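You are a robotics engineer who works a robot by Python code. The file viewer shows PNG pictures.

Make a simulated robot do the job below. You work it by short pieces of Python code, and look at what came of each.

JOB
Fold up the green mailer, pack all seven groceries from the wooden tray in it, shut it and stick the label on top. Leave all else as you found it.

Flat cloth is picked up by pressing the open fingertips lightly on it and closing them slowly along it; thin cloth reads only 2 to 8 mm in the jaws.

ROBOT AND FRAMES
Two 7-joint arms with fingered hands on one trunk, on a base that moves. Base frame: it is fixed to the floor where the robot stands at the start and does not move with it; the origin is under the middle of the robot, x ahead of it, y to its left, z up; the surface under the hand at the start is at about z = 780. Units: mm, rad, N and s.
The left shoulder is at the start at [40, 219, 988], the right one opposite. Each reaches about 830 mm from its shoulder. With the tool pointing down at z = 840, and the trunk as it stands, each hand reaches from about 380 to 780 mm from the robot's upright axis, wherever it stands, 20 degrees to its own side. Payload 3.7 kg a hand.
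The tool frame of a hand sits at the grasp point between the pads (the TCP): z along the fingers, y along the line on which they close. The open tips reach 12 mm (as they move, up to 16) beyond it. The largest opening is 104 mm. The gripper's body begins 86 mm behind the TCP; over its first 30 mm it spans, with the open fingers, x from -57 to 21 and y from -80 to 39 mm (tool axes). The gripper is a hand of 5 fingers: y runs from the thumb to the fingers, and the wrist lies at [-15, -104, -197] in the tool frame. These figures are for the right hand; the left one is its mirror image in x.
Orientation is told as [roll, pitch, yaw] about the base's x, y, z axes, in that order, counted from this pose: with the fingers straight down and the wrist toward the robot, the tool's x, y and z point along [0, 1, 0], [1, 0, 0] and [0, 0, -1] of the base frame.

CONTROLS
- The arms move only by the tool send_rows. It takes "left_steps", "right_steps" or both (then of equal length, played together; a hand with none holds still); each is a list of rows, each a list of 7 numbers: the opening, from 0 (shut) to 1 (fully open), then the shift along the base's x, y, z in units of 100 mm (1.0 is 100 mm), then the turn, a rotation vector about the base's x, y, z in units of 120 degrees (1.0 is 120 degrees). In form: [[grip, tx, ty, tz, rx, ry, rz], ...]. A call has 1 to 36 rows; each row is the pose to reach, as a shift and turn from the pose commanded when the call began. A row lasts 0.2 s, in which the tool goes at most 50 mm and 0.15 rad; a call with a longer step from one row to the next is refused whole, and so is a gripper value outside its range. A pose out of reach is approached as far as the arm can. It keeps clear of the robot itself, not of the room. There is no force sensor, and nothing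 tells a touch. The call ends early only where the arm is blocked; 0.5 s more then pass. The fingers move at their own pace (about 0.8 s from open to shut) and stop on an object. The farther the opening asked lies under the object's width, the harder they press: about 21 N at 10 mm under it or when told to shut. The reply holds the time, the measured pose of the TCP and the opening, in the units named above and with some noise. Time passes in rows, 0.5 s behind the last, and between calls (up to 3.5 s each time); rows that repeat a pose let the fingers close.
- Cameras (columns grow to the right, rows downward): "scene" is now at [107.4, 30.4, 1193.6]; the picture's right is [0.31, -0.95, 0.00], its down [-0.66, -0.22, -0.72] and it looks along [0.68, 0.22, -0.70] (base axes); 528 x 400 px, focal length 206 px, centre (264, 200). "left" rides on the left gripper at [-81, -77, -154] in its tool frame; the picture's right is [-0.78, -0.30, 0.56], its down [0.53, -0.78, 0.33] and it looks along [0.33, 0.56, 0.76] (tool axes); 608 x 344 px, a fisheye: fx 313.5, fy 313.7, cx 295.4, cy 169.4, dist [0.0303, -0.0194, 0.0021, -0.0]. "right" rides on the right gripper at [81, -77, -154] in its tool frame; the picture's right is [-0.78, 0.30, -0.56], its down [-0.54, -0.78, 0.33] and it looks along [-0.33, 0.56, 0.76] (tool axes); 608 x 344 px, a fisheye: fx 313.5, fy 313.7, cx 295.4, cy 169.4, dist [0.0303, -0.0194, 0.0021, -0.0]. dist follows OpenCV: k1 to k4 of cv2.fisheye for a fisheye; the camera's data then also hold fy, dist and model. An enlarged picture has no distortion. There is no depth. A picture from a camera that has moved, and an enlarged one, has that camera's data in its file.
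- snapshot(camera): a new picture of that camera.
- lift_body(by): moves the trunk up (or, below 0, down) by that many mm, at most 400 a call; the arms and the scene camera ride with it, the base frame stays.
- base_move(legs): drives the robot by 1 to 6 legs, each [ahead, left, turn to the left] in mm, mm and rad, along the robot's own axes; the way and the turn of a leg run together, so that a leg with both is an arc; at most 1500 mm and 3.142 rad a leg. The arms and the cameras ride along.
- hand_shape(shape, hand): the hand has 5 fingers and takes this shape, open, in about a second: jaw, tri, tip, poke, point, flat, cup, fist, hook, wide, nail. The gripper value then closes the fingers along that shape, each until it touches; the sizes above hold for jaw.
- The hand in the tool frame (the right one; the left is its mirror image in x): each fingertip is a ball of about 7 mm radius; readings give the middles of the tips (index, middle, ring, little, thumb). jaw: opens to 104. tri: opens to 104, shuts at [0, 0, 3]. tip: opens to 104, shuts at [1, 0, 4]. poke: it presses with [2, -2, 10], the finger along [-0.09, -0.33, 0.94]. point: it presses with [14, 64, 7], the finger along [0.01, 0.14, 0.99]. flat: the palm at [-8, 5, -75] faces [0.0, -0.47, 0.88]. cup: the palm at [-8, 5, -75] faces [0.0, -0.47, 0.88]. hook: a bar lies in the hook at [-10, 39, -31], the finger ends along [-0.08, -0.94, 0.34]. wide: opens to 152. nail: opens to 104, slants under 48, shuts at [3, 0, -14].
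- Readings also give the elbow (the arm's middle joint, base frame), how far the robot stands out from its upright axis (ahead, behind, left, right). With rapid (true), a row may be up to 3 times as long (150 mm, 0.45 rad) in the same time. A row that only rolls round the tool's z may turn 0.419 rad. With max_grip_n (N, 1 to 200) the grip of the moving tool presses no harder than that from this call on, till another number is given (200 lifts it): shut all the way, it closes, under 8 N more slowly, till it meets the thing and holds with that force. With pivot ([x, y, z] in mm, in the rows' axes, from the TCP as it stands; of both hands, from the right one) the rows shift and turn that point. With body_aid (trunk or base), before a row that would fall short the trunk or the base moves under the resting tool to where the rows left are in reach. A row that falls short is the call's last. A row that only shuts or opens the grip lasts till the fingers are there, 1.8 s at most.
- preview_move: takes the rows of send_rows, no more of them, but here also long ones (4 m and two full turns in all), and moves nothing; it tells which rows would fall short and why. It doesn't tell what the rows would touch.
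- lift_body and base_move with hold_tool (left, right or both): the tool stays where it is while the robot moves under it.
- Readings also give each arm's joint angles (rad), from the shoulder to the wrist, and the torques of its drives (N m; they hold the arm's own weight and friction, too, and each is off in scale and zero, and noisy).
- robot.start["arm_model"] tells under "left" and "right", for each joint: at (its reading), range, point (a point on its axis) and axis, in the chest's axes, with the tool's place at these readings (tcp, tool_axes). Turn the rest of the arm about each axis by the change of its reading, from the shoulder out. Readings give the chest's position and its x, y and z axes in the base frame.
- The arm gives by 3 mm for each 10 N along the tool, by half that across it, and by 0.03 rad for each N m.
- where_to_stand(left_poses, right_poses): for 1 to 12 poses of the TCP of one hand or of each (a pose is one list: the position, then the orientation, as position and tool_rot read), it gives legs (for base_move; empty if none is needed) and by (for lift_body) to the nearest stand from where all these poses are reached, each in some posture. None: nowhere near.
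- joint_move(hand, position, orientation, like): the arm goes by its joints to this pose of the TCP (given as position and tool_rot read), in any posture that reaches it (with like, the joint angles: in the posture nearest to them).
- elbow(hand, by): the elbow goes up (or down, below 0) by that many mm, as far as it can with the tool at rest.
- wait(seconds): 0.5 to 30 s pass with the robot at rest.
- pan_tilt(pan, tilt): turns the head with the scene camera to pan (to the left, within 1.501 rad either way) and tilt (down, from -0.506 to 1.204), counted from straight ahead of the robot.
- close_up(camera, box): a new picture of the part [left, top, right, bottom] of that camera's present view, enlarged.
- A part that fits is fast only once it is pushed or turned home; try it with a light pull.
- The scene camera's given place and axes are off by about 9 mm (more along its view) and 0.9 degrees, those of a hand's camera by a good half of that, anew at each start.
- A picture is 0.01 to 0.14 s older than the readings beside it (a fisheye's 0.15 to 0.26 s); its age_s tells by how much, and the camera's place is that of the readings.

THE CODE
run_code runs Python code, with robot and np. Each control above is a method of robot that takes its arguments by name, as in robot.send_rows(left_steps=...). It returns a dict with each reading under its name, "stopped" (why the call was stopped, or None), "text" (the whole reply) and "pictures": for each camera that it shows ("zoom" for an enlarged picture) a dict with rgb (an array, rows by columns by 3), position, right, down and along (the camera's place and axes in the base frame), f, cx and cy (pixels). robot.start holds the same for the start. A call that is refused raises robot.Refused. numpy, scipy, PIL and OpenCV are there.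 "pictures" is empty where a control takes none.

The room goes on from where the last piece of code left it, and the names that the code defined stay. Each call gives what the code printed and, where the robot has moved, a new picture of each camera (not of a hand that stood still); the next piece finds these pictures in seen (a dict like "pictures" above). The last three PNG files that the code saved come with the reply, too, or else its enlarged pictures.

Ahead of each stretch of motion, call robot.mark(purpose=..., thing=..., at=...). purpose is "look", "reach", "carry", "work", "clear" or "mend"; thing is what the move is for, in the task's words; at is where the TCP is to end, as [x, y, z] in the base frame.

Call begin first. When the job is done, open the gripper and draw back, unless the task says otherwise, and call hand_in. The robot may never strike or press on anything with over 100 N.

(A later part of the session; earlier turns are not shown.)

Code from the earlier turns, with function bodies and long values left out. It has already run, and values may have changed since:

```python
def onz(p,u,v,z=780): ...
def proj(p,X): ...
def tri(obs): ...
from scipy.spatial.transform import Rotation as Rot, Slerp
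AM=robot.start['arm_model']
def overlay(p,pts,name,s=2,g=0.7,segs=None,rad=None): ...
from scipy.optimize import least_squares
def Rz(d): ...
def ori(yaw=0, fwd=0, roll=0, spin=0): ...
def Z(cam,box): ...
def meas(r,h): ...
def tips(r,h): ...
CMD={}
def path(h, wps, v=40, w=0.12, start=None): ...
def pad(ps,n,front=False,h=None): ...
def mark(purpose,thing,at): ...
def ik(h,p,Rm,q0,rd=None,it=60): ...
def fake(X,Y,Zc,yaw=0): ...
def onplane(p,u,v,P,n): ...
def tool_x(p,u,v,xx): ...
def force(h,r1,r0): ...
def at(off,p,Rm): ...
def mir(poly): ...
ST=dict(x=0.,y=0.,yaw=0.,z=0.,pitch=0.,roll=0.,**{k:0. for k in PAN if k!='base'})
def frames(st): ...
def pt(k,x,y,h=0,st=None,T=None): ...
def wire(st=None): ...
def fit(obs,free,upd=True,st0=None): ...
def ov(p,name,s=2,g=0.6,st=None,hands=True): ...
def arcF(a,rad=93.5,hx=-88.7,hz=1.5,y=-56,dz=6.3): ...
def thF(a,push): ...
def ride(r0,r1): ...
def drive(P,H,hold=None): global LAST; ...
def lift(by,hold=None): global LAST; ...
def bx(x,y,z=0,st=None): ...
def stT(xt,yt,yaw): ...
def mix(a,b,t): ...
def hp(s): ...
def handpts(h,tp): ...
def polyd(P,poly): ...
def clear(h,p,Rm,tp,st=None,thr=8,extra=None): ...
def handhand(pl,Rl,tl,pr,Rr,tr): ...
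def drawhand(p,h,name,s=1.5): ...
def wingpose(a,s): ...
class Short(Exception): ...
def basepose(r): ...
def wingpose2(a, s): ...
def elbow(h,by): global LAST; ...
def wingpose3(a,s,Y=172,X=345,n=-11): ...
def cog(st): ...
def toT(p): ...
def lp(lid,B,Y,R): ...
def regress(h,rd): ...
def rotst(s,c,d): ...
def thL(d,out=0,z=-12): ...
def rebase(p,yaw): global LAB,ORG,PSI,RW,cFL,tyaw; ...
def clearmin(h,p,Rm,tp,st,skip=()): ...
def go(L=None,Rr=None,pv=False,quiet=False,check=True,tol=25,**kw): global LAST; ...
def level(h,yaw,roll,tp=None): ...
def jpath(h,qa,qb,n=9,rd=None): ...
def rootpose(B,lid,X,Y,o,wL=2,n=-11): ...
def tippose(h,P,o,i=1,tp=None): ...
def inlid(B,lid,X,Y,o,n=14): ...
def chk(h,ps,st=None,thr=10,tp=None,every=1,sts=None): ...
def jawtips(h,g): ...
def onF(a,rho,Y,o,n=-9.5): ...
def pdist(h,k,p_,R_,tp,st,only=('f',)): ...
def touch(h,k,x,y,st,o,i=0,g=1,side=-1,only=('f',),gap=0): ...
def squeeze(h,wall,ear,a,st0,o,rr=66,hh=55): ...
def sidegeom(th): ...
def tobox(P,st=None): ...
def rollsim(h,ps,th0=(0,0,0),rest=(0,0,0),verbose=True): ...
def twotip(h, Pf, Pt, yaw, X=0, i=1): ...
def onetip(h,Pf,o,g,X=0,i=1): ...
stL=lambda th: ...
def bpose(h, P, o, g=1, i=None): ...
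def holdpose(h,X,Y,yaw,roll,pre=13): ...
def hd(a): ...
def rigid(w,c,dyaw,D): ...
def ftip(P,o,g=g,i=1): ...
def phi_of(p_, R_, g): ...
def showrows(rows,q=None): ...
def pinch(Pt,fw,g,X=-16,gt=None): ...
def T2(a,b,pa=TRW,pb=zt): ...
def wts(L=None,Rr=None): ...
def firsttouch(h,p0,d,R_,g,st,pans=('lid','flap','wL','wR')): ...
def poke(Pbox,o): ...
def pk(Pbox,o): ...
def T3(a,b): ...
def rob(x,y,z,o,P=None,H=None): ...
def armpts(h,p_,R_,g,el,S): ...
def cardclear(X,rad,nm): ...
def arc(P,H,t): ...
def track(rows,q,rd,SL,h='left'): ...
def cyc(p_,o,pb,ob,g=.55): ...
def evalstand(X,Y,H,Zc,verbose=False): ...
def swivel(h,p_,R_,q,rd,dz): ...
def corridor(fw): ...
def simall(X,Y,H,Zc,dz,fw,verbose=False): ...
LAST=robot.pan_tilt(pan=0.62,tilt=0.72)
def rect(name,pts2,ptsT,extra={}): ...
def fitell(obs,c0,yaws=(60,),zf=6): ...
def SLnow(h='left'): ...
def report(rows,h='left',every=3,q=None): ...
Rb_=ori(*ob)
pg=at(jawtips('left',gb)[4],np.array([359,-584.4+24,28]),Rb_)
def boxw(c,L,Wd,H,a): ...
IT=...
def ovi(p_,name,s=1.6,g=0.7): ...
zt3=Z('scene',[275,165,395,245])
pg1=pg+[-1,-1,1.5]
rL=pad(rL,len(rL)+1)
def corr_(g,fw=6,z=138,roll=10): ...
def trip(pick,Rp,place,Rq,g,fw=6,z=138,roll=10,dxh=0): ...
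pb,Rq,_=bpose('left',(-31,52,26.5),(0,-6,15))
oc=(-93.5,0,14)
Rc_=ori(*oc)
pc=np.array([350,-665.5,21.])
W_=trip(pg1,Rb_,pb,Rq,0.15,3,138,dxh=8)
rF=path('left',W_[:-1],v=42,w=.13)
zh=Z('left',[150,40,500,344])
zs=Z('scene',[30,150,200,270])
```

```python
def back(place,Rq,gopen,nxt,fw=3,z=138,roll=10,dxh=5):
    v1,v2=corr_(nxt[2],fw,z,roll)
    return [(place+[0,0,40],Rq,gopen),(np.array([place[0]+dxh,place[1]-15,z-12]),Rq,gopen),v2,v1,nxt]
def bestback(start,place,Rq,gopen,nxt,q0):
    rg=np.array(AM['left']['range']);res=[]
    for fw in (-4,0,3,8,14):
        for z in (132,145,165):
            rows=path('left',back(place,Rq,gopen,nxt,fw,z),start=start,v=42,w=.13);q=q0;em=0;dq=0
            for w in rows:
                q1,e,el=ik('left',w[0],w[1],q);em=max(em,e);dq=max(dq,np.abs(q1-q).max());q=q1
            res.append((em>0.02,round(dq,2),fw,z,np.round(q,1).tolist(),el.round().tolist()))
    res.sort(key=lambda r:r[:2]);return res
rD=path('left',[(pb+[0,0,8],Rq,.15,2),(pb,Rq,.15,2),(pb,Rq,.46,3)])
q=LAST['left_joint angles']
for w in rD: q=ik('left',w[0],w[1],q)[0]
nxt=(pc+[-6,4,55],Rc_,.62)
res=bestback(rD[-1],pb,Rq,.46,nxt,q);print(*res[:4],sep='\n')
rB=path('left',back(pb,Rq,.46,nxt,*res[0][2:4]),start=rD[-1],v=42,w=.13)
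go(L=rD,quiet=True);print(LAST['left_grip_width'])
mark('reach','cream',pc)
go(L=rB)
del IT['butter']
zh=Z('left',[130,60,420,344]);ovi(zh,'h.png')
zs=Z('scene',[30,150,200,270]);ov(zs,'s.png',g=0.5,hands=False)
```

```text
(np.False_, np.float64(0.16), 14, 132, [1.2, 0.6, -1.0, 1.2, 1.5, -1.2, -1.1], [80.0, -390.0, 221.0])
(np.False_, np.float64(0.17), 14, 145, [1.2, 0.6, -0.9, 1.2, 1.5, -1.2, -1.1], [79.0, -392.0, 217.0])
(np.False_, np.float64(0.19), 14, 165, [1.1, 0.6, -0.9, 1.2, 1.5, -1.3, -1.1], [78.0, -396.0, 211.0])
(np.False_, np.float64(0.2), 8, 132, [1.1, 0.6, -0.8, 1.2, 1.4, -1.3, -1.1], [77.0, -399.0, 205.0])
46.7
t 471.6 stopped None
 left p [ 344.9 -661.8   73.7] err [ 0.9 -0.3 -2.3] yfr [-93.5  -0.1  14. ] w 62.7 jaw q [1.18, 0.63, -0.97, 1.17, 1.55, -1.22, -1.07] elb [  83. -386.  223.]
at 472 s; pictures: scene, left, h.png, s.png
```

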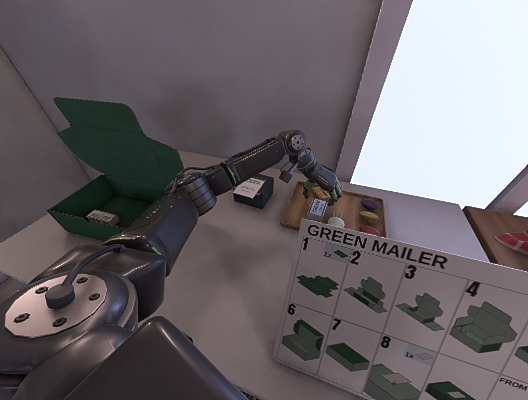

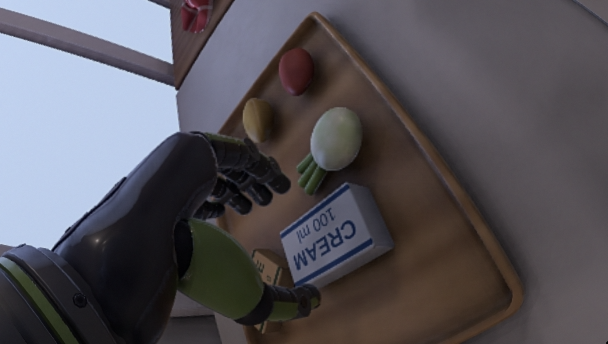

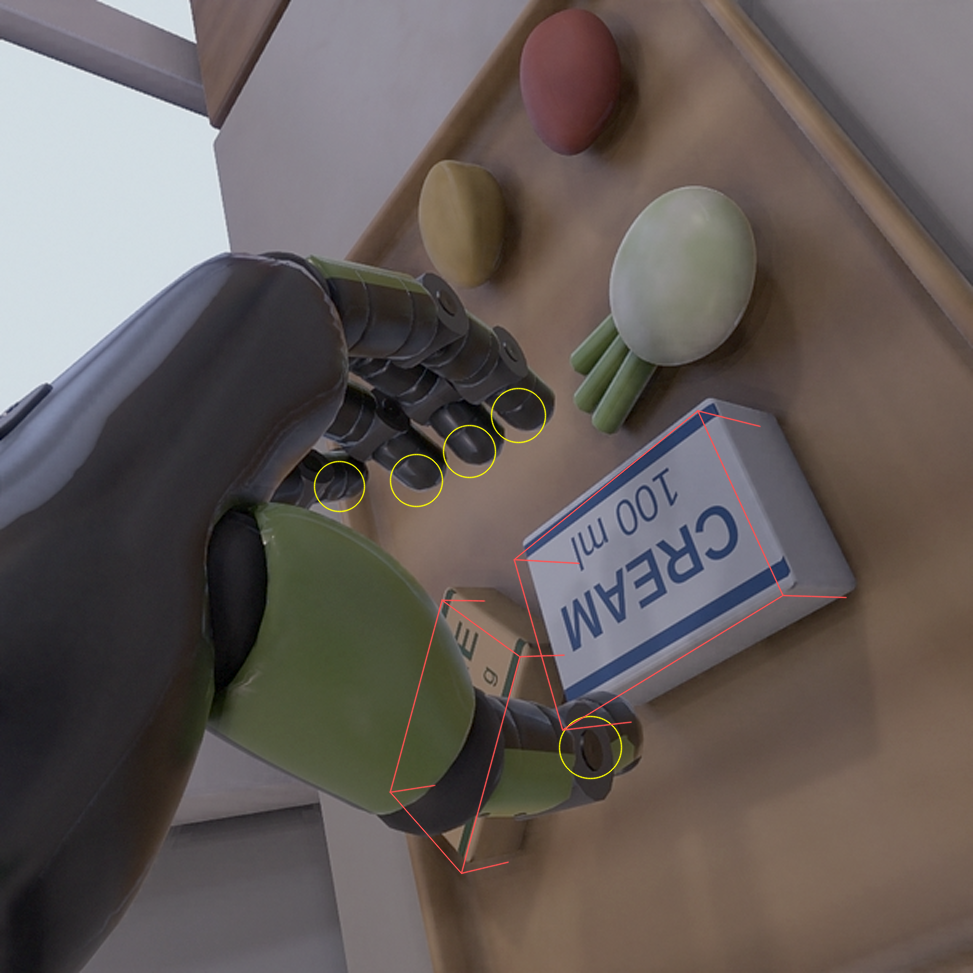

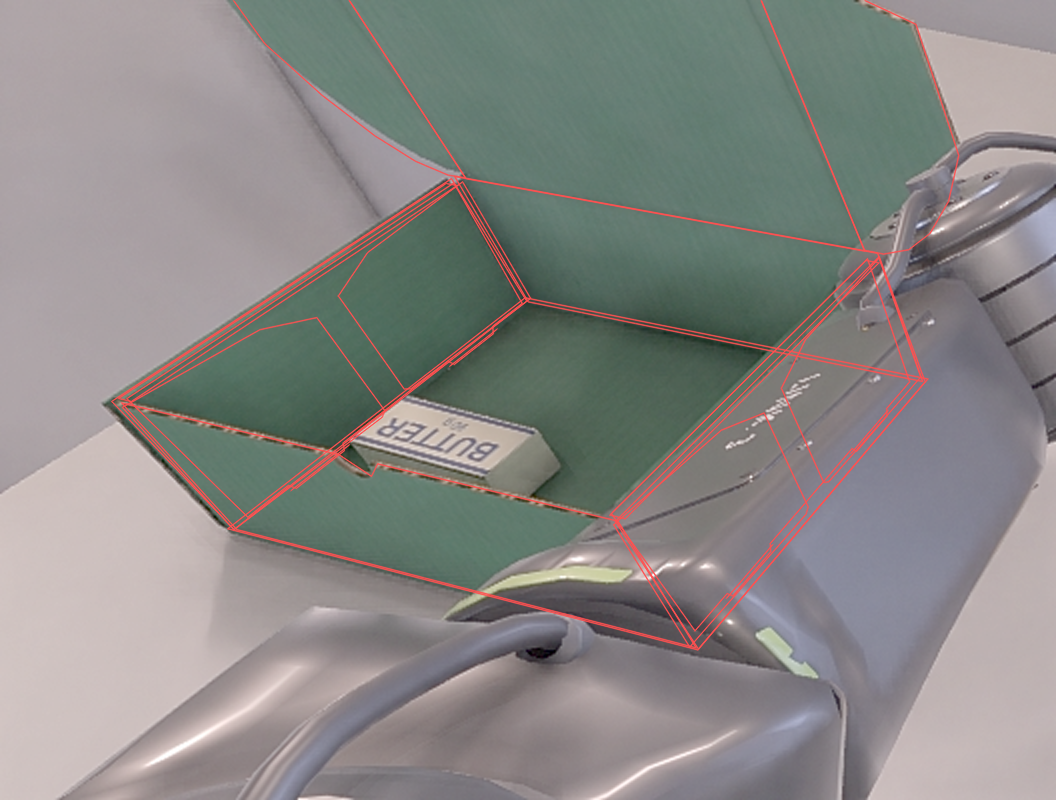

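```python
def bestfwd(start,pick,Rp,place,Rq,g,q0,dxh=6):
    res=[]
    for fw in (-2,3,8,14):
        for z in (138,155):
            W_=trip(pick,Rp,place,Rq,g,fw,z,dxh=dxh);rows=path('left',W_,start=start,v=42,w=.13);q=q0;em=0;dq=0
            for w in rows:
                q1,e,el=ik('left',w[0],w[1],q);em=max(em,e);dq=max(dq,np.abs(q1-q).max());q=q1
            rg=np.array(AM['left']['range']);mg=np.minimum(q-rg[:,0],rg[:,1]-q).min()
            res.append((em>0.02,round(dq-0.2*mg+(z-138)*.001,2),fw,z,np.round(q,1).tolist(),el.round().tolist()))
    res.sort(key=lambda r:r[:2]);return res
def grab(p_,R_,gopen,gshut,wmin,wmax):
    rL=path('left',[(p_+[0,0,14],R_,gopen,1),(p_,R_,gopen,2),(p_,R_,gshut,3)]);rL=pad(rL,len(rL)+1)
    go(L=rL,max_grip_n=12);print(tips(LAST,'left').round(1).tolist())
    w=LAST['left_grip_width']
    if not wmin<w<wmax: raise Short('width %.1f'%w)
def carry(thing,pick,Rp,place,Rq,g,dxh=6):
    res=bestfwd(CMD['left'],pick,Rp,place,Rq,g,LAST['left_joint angles'],dxh);print(*res[:2],sep='\n')
    rF=path('left',trip(pick,Rp,place,Rq,g,*res[0][2:4],dxh=dxh)[:-1],v=42,w=.13)
    cl=min(clearmin('left',w[0],w[1],jawtips('left',g+.2),ST) for w in rF[5:]);print('clear',cl)
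    if cl[0]<-3: raise Short('clearance')
    mark('carry',thing,place);go(L=rF)
def look2():
    global zh,zs
    zh=Z('left',[150,40,500,344]);ov(zh,'h.png',s=1.5,g=0.5)
    zs=Z('scene',[30,150,200,270]);ov(zs,'s.png',g=0.5,hands=False)
pc1=pc+[0,-0.5,1.5]
grab(pc1,Rc_,0.63,0.3,44,56)
pb,Rq,_=bpose('left',(-24,-54,19.5),(0,0,14))
carry('cream',pc1,Rc_,pb,Rq,0.3);look2()
```

```text
t 474.8 stopped None
 left p [ 350.3 -665.6   21.1] err [ 0.3  0.4 -1.4] yfr [-93.5  -0.   14.1] w 47.0 jaw q [1.12, 0.6, -1.0, 1.09, 1.56, -1.13, -1.16] elb [  77. -394.  202.]
[[343.0, -695.0, 15.4], [360.2, -697.3, 19.4], [375.6, -698.9, 28.3], [386.1, -695.2, 43.8], [352.2, -634.8, 18.6]]
(np.False_, np.float64(0.05), -2, 138, [1.0, 2.1, -1.7, 1.8, 1.1, -0.3, 0.5], [-246.0, -180.0, 388.0])
(np.False_, np.float64(0.06), -2, 155, [1.0, 2.1, -1.7, 1.8, 1.1, -0.4, 0.5], [-250.0, -179.0, 382.0])
clear (np.float64(17.073071237828053), 'wR:f3_6')
t 480.2 stopped None
 left p [  90.2 -100.8   63.2] err [ 0.1  3.7 -1.3] yfr [ 4.4  0.1 13.8] w 46.3 jaw q [0.95, 2.18, -1.53, 1.86, 1.34, -0.41, 0.26] elb [-259. -187.  404.]
at 480 s; pictures: scene, left, h.png, s.png
```

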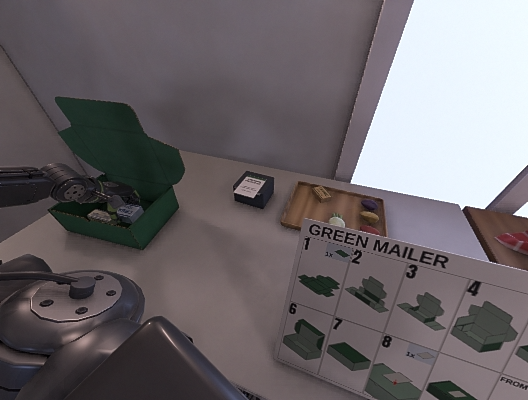

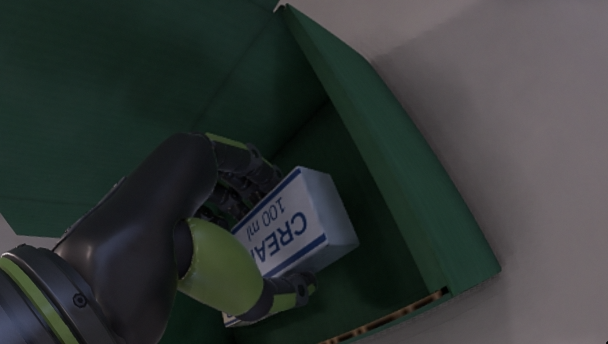

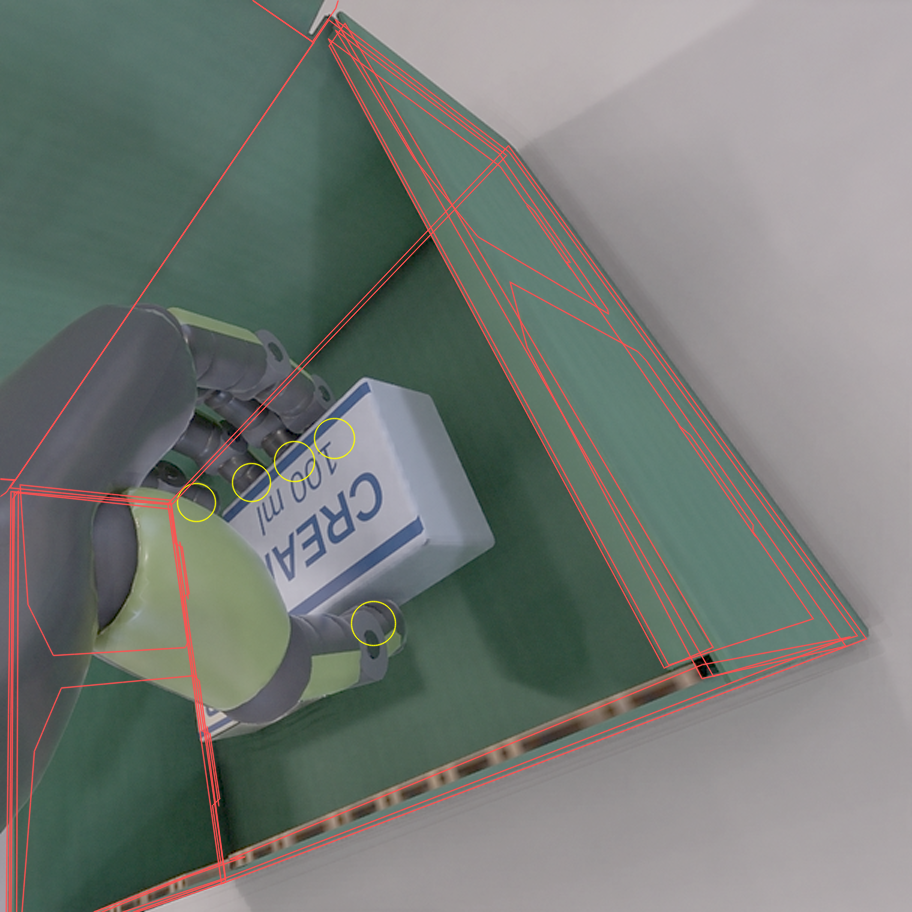

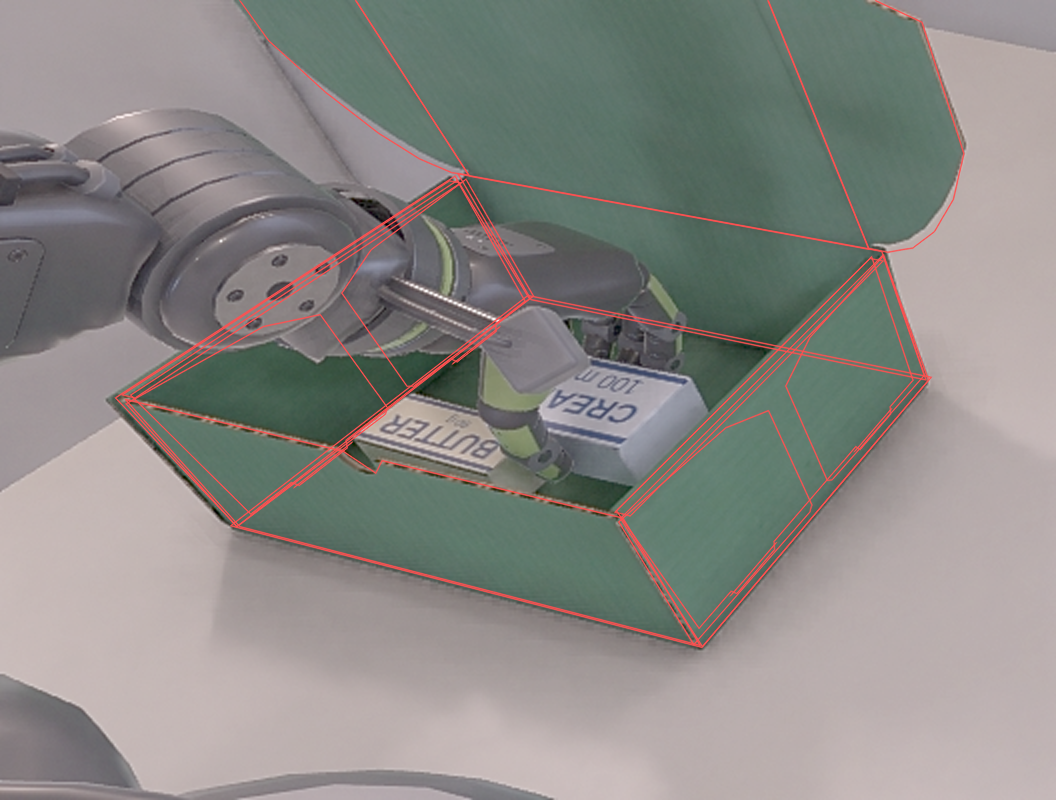

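```python
def place_next(pb,Rq,gshut,gopen,thing,p_,R_,g,up=55):
    rD=path('left',[(pb+[0,0,8],Rq,gshut,2),(pb,Rq,gshut,2),(pb,Rq,gopen,3)]);q=LAST['left_joint angles']
    for w in rD: q=ik('left',w[0],w[1],q)[0]
    nxt=(p_+[-12,8,up],R_,g);res=bestback(rD[-1],pb,Rq,gopen,nxt,q);print(*res[:3],sep='\n')
    if res[0][0]: raise Short('no way back')
    rB=path('left',back(pb,Rq,gopen,nxt,*res[0][2:4]),start=rD[-1],v=42,w=.13)
    S=SLnow();cc=(999,'')
    for w in rB+path('left',[(p_,R_,g)],start=rB[-1]): q,e,el=ik('left',w[0],w[1],q);cc=min(cc,cardclear(*armpts('left',w[0],w[1],w[2],el,S)))
    print('card',cc,'final e',round(e,3),np.round(q,2),el.round())
    if cc[0]<25 or e>0.01: raise Short('card/reach')
    go(L=rD,quiet=True);print('released at',meas(LAST,'left')[0],LAST['left_grip_width'])
    mark('reach',thing,p_);go(L=rB)
def look1():
    global zh,zs,zt3
    zh=Z('left',[130,60,420,344]);ovi(zh,'h.png')
    zs=Z('scene',[30,150,200,270]);ov(zs,'s.png',g=0.5,hands=False)
    zt3=Z('scene',[275,165,395,245]);ovi(zt3,'t.png',s=2)
Rt_=ori(-51,0,21);pt_=np.array([451.8-2*0.777,-667.8-2*0.629,20.])
place_next(pb,Rq,0.3,0.6,'thyme',pt_,Rt_,0.6)
del IT['cream'];look1()
```

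```text
(np.False_, np.float64(0.2), -4, 132, [1.2, 0.4, -1.0, 1.0, 0.9, -1.0, -0.3], [92.0, -447.0, 223.0])
(np.False_, np.float64(0.2), -4, 145, [1.2, 0.4, -0.9, 1.0, 0.9, -1.1, -0.3], [91.0, -449.0, 219.0])
(np.False_, np.float64(0.2), -4, 165, [1.2, 0.4, -0.9, 1.0, 0.8, -1.1, -0.3], [90.0, -452.0, 214.0])
card (108, 'upper') final e 0.0 [ 1.2  0.4 -1.   0.8  0.9 -0.9 -0.4] [  89. -472.  207.]
released at [  91.  -102.2   18.3] 61.8
t 487.9 stopped None
 left p [ 438.8 -659.8   72.8] err [ 0.6  1.3 -2.2] yfr [-51.2  -0.1  21. ] w 61.7 jaw q [1.24, 0.47, -1.02, 1.01, 0.91, -1.03, -0.27] elb [  98. -440.  222.]
at 488 s; pictures: scene, left, h.png, s.png, t.png
```

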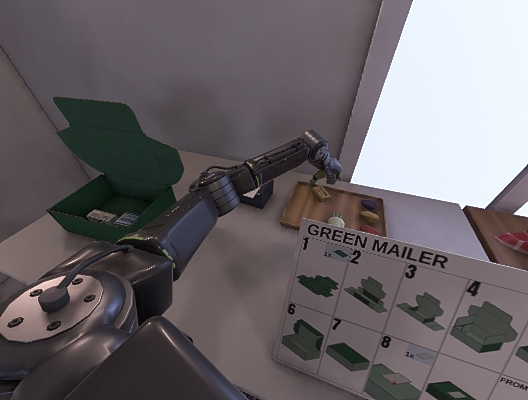

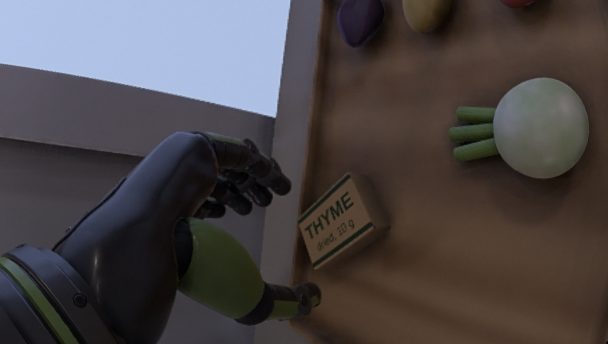

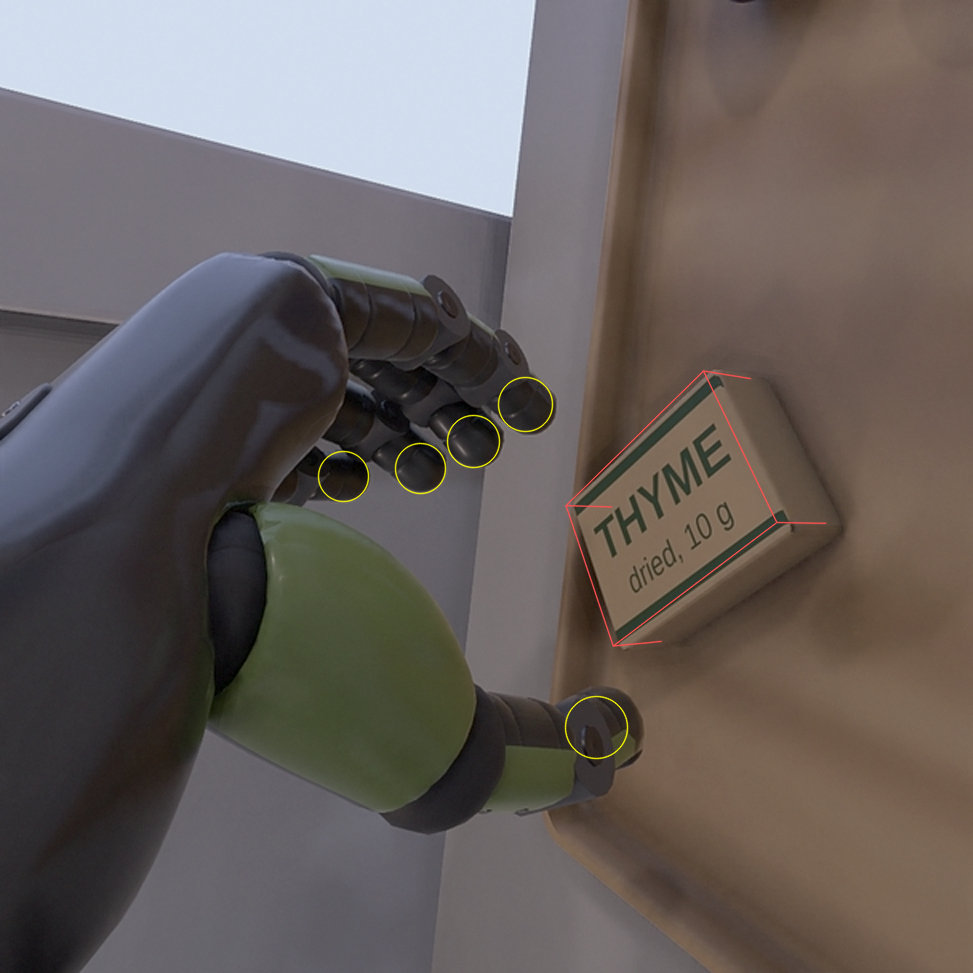

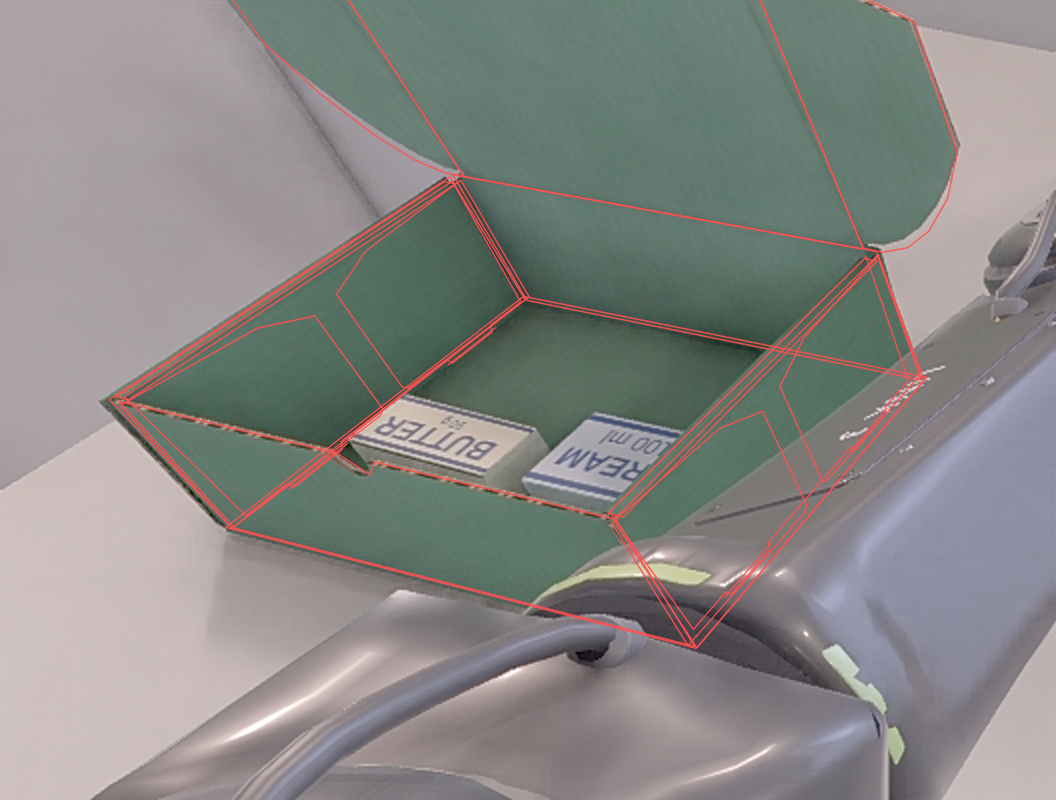

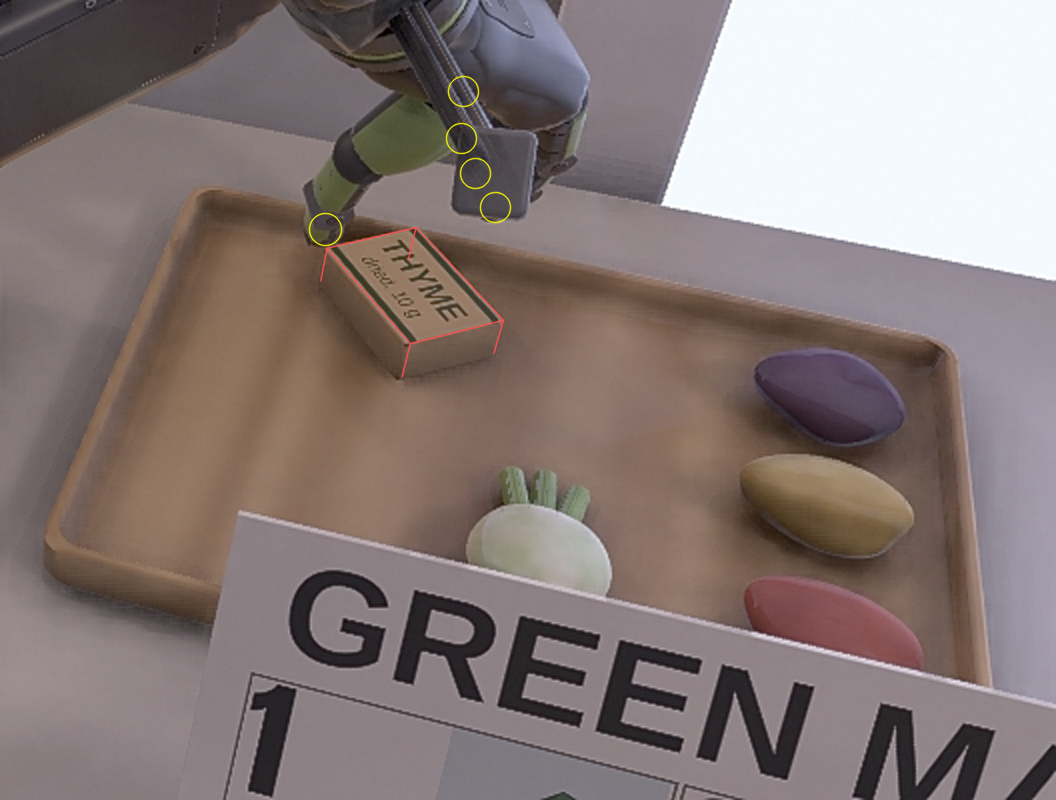

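```python
pt1=pt_+[-0.5,0,0.5]
grab(pt1,Rt_,0.6,0.25,38,50)
pb,Rq,_=bpose('left',(-23,-55,45.5),(0,0,21))
carry('thyme',pt1,Rt_,pb,Rq,0.25);look2()
```

```text
t 490.3 stopped None
 left p [ 450.4 -668.4   19. ] err [ 0.7  0.7 -1.5] yfr [-51.2  -0.1  21. ] w 44.4 jaw q [1.19, 0.39, -1.02, 0.84, 0.9, -0.9, -0.34] elb [  94. -462.  210.]
[[466.3, -693.6, 12.7], [478.5, -684.7, 21.4], [490.5, -675.2, 29.6], [494.2, -667.0, 45.7], [432.3, -646.5, 16.1]]
(np.False_, np.float64(0.09), -2, 138, [0.9, 2.1, -1.6, 1.9, 0.8, -0.4, 0.7], [-248.0, -186.0, 403.0])
(np.False_, np.float64(0.1), -2, 155, [0.9, 2.1, -1.6, 1.9, 0.9, -0.5, 0.7], [-251.0, -185.0, 400.0])
clear (np.float64(17.712486005545045), 'wR:f3_4')
t 495.7 stopped None
 left p [  90.8 -100.7   87.4] err [-0.4  4.7 -3.1] yfr [ 4.1 -0.  21. ] w 43.8 jaw q [0.89, 2.21, -1.44, 1.94, 1.08, -0.48, 0.48] elb [-264. -194.  423.]
at 496 s; pictures: scene, left, h.png, s.png
```

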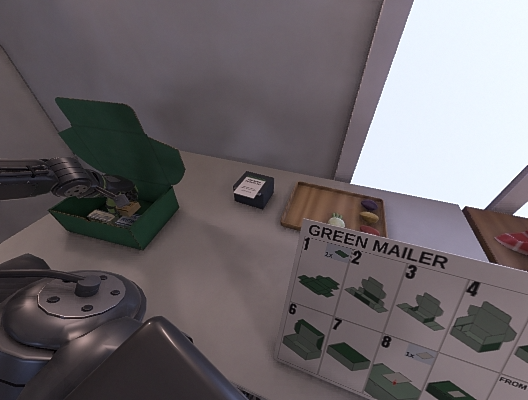

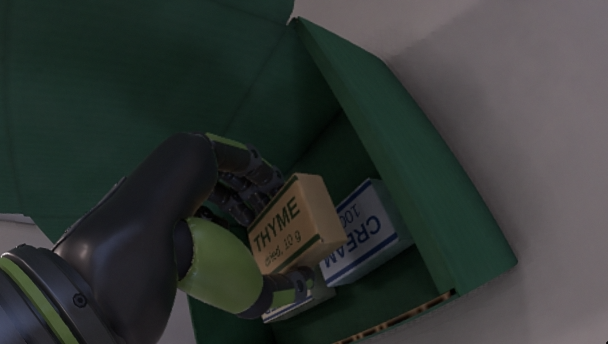

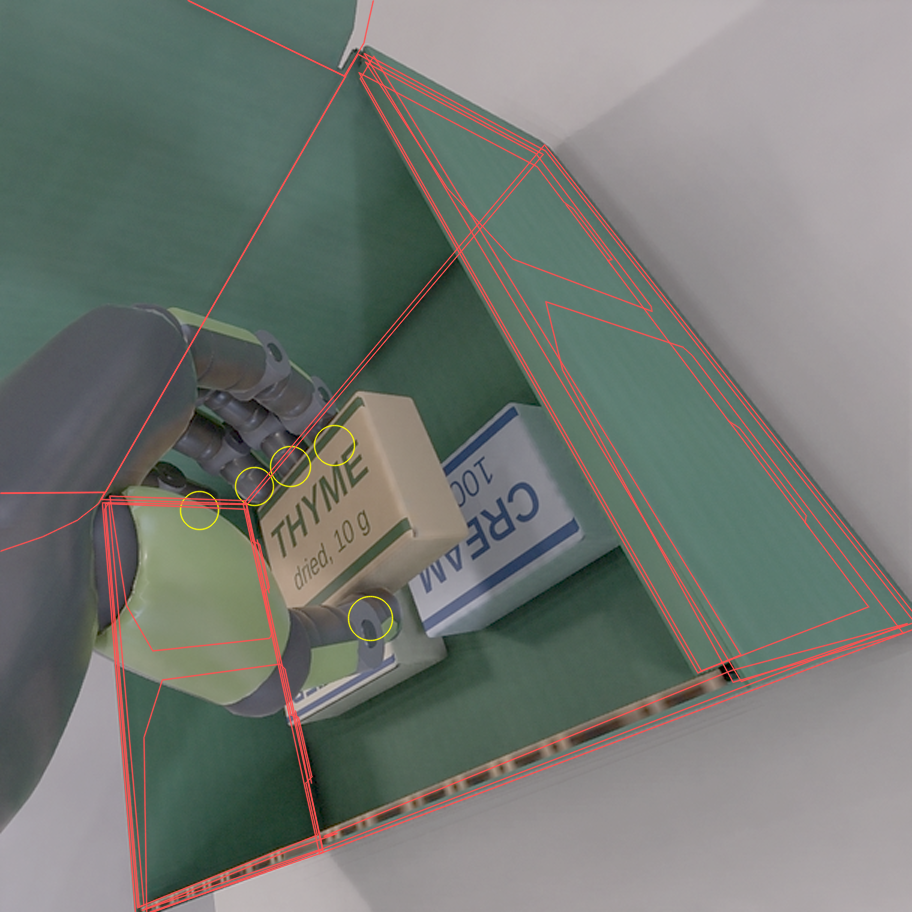

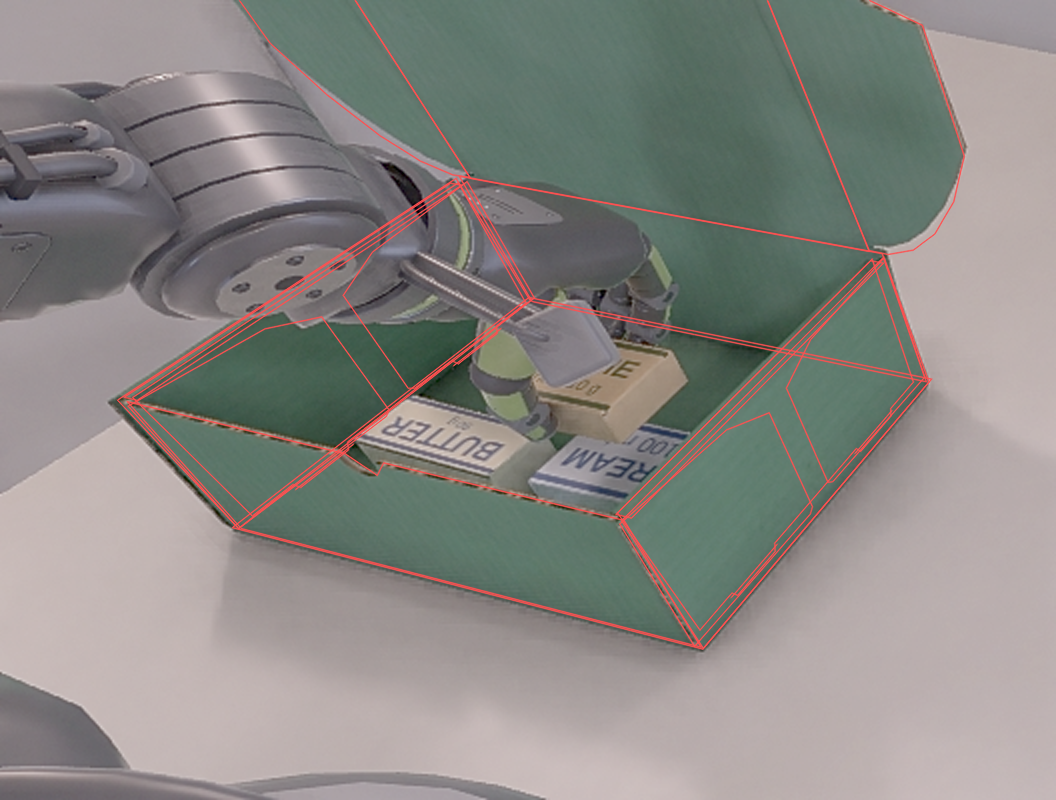

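```python
def T4(a,b): X,r=tri([(zh,a[0]/1.5,a[1]/1.5),(zs,b[0]/2,b[1]/2)]);return tobox(X).round(1),r
for n,a,b in [('topBR',(360,392),(668,349)),('topFR',(418,541),(610,410)),('botBR',(413,398),(690,380)),('botFR',(466,532),(630,440))]: print(n,T4(a,b))
print('cream top',[tobox(onz(zh,u/1.5,v/1.5,30.5)).round().tolist() for u,v in [(515,403),(584,537),(428,637)]],tobox(onz(zs,528/2,477/2,30.5)).round())
print('tcp',tobox(meas(LAST,'left')[0]))
A_=tri([(zh,360/1.5,392/1.5),(zs,334,174.5)])[0]
for z in (-6,0,6,12): print(z,tobox(onz(zh,258/1.5,507/1.5,A_[2]+z)).round(),tobox(onz(zh,310/1.5,612/1.5,A_[2]+z)).round())
```

```text
topBR (array([  -9.9, -100.1,  108.1]), [0.6, 0.6])
topFR (array([ -52.6, -103.6,  109.1]), [0.9, 0.9])
botBR (array([  1. , -88.8,  75.6]), [0.2, 0.2])
botFR (array([-42.3, -88. ,  74.8]), [1.3, 1.3])
cream top [[2.0, -92.0, 30.0], [-48.0, -91.0, 30.0], [-47.0, -12.0, 30.0]] [-46.  -9.  30.]
tcp [-23.  -50.3  87.4]
-6 [ -5. -32. 102.] [-46. -46. 102.]
0 [-10. -42. 108.] [-49. -55. 108.]
6 [-16. -51. 114.] [-52. -64. 114.]
12 [-21. -61. 120.] [-55. -73. 120.]
at 496 s; pictures: none, as the robot has not moved
```

```python
M_={'topBR':([22.7,-34.5,9.5],(360,392)),'topFR':([-22.7,-34.5,9.5],(418,541)),'botBR':([22.7,-34.5,-9.5],(413,398)),'botFR':([-22.7,-34.5,-9.5],(466,532)),'topBL':([22.7,34.5,9.5],(258,507))}
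def f(x):
    Rm=Rz(ST['yaw'])@Rot.from_euler('xyz',x[3:],degrees=True).as_matrix();return np.concatenate([proj(zh,bx(*x[:3])+Rm@np.array(a))[0]-np.array(b)/1.5 for a,b in M_.values()])
s=least_squares(f,[-23,-50,83,0,0,0]);print(s.x.round(1),s.fun.round(1))
```

```text
[-20.  -52.3  83.4  -0.9  -2.3  -1.9] [ 0.8  0.7 -0.8 -1.4 -1.9 -0.3  1.8  1.5  0.1 -0.6]
at 496 s; pictures: none, as the robot has not moved
```

```python
pb,Rq,_=bpose('left',(-25,-55,46),(0,0,21))
Rf_=ori(-90,0,9);pf=np.array([303.5,-733,22.5])
place_next(pb,Rq,0.25,0.56,'fennel',pf,Rf_,0.66)
del IT['thyme']
def ellw(c,a,b,yaw):
    t=np.linspace(0,2*np.pi,17);P=np.array(c)+np.stack([a*np.cos(t),b*np.sin(t),0*t],1)@Rz(yaw).T;return list(zip(P[:-1],P[1:]))
EL={'fen':((306,-733,20.5),23,25,0),'red':((303,-833,21),29,19,70),'yel':((373,-833,21),30,19,82),'pur':((438,-836,21),27,20,68)}
def ovi(p_,name,s=1.6,g=0.7): overlay(p_,tips(LAST,'left'),name,s=s,g=g,segs=sum([ellw(*v) for v in EL.values()],[]),rad=7)
look1()
```

```text
(np.False_, np.float64(0.19), -4, 132, [1.1, 0.5, -0.8, 1.3, 1.3, -1.3, -0.8], [77.0, -421.0, 190.0])
(np.False_, np.float64(0.19), -4, 145, [1.1, 0.5, -0.8, 1.3, 1.3, -1.3, -0.8], [76.0, -424.0, 186.0])
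(np.False_, np.float64(0.19), 0, 132, [1.1, 0.5, -0.9, 1.3, 1.4, -1.3, -0.8], [79.0, -417.0, 196.0])
card (105, 'cam') final e 0.0 [ 1.   0.5 -0.8  1.2  1.3 -1.2 -0.9] [  71. -436.  171.]
released at [  90.3 -103.2   45.2] 57.8
t 502.7 stopped None
 left p [ 293.6 -723.3   74.3] err [ 2.1  1.7 -3.2] yfr [-90.   -0.1   9.1] w 67.6 jaw q [1.11, 0.54, -0.89, 1.34, 1.38, -1.27, -0.76] elb [  81. -413.  196.]
at 503 s; pictures: scene, left, h.png, s.png, t.png
```

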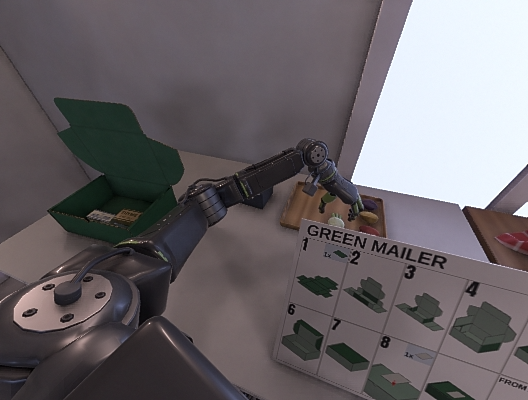

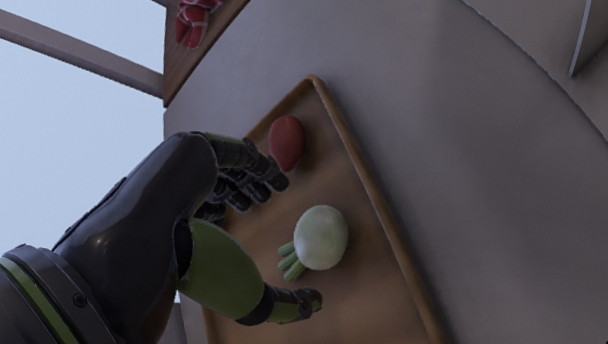

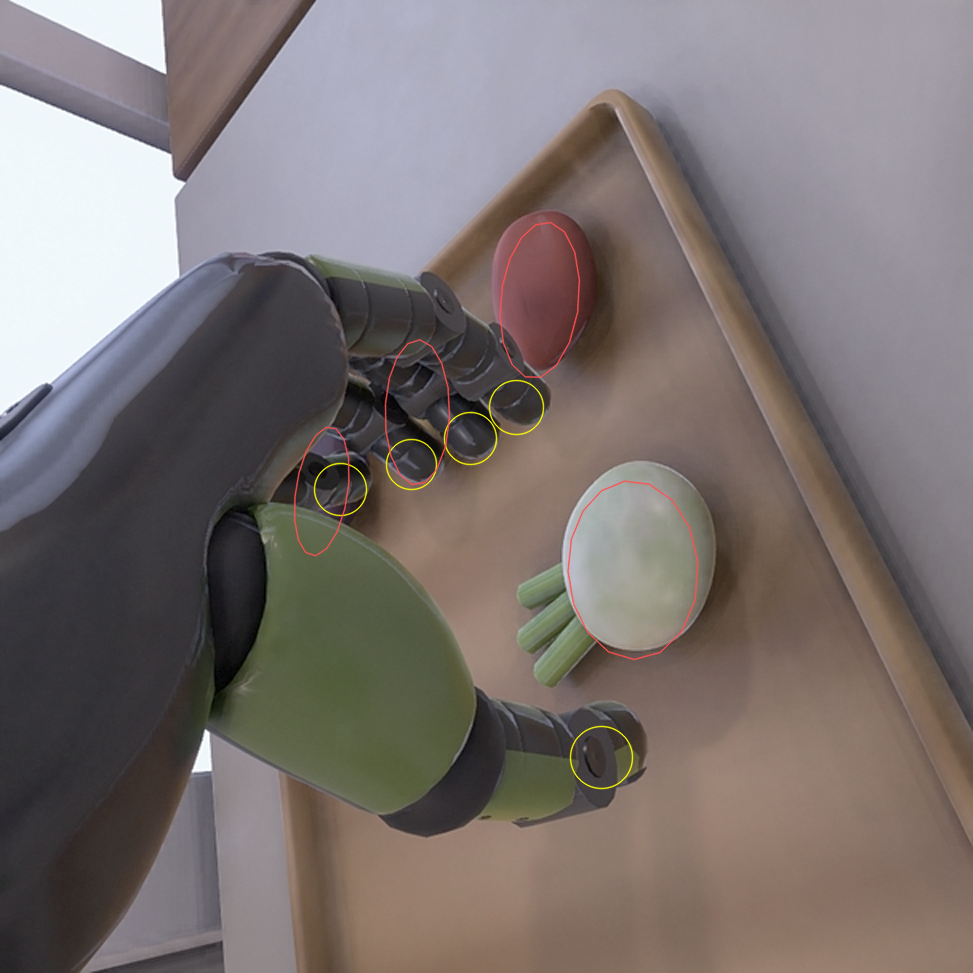

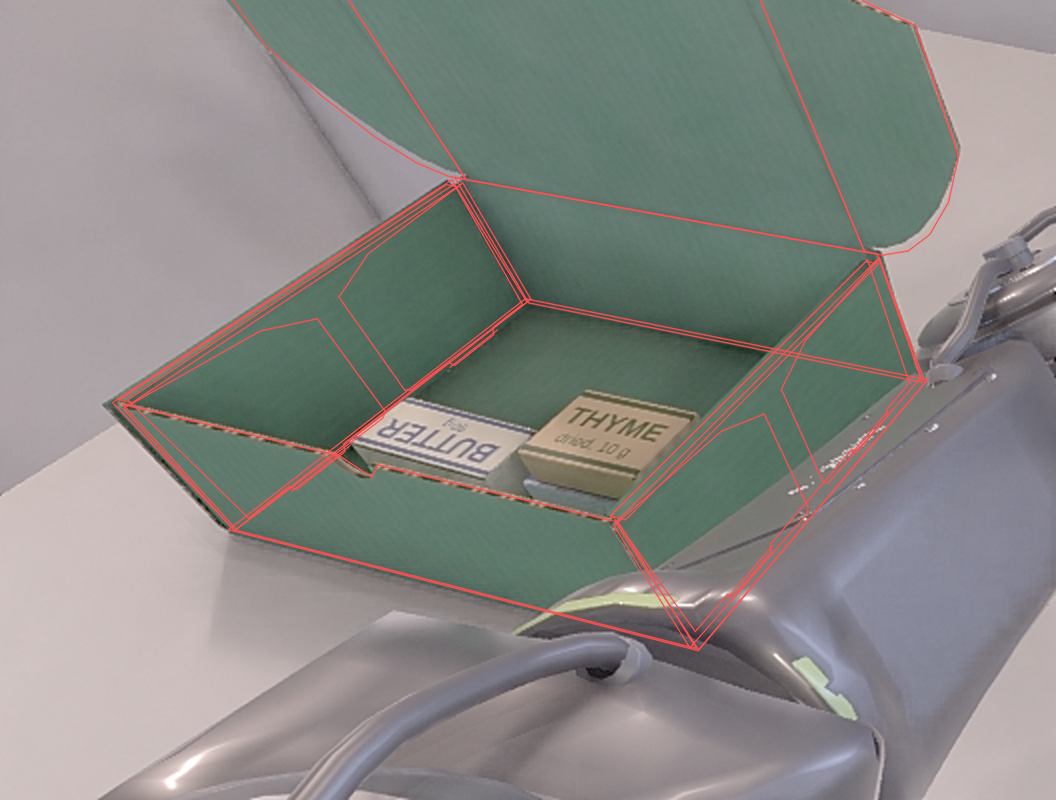

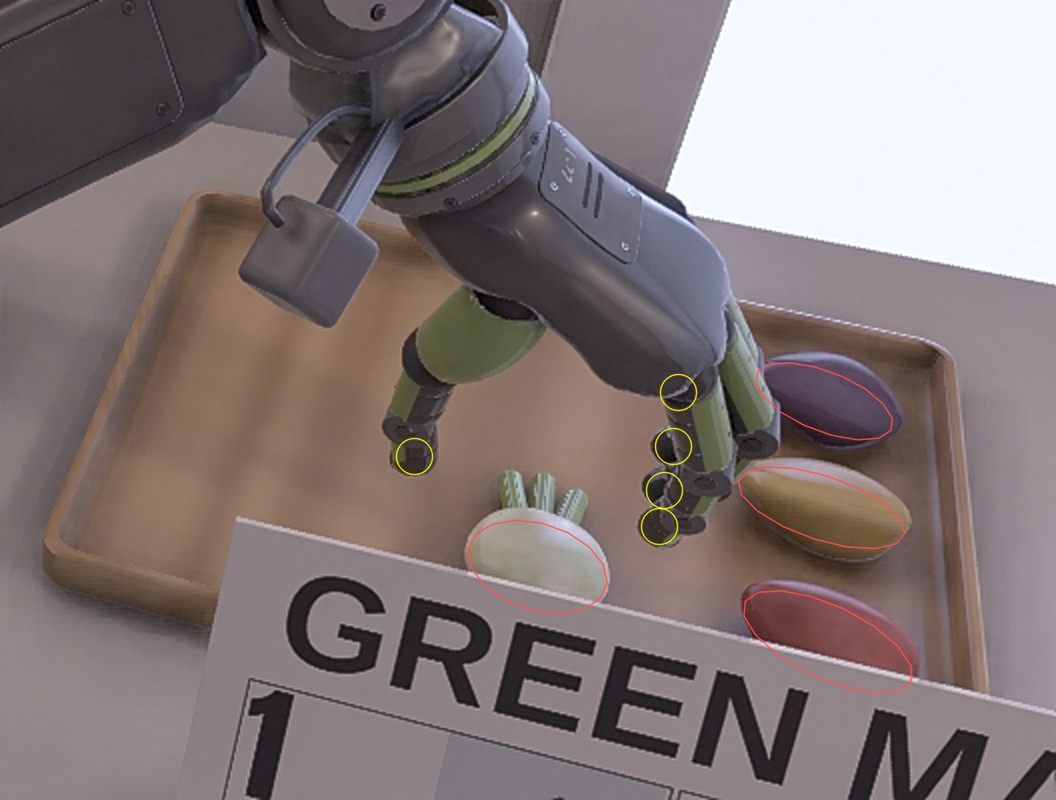

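```python
pf1=np.array([304,-734,22.5])
grab(pf1,Rf_,0.66,0.3,38,56)
pb,Rq,_=bpose('left',(31,57,21),(0,4,9))
carry('fennel',pf1,Rf_,pb,Rq,0.3,dxh=-12);look2()
```

```text
t 505.7 stopped None
 left p [ 305.2 -732.8   19.2] err [ 1.2  1.2 -3.3] yfr [-90.   -0.1   9.1] w 31.6 jaw q [1.05, 0.48, -0.91, 1.21, 1.35, -1.18, -0.86] elb [  77. -430.  178.]
[[299.5, -752.6, 14.4], [316.6, -758.6, 17.7], [331.8, -753.9, 22.7], [344.3, -755.7, 38.1], [304.7, -715.9, 18.2]]
Traceback (most recent call last):
  File "code240", line 2, in <module>
    grab(pf1,Rf_,0.66,0.3,38,56)
    ~~~~^^^^^^^^^^^^^^^^^^^^^^^^
  File "code234", line 15, in grab
    if not wmin<w<wmax: raise Short('width %.1f'%w)
                        ^^^^^^^^^^^^^^^^^^^^^^^^^^^
Short: width 31.6
at 506 s; pictures: scene, left
```

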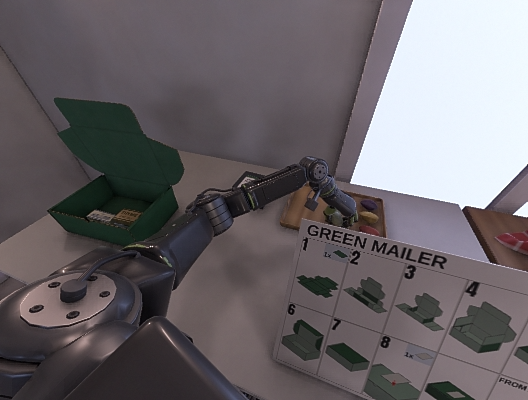

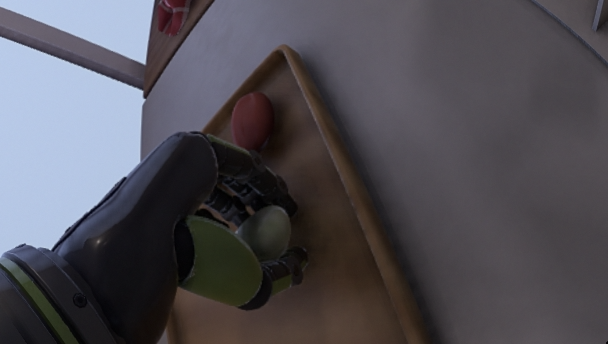

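```python
zh=Z('left',[160,130,350,330]);overlay(zh,tips(LAST,'left'),'h.png',s=1.6,g=0.45,rad=7)
zt3=Z('scene',[305,180,385,240]);overlay(zt3,tips(LAST,'left'),'t.png',s=2,g=0.6,rad=7)
```

```text
at 506 s; pictures: h.png, t.png
```

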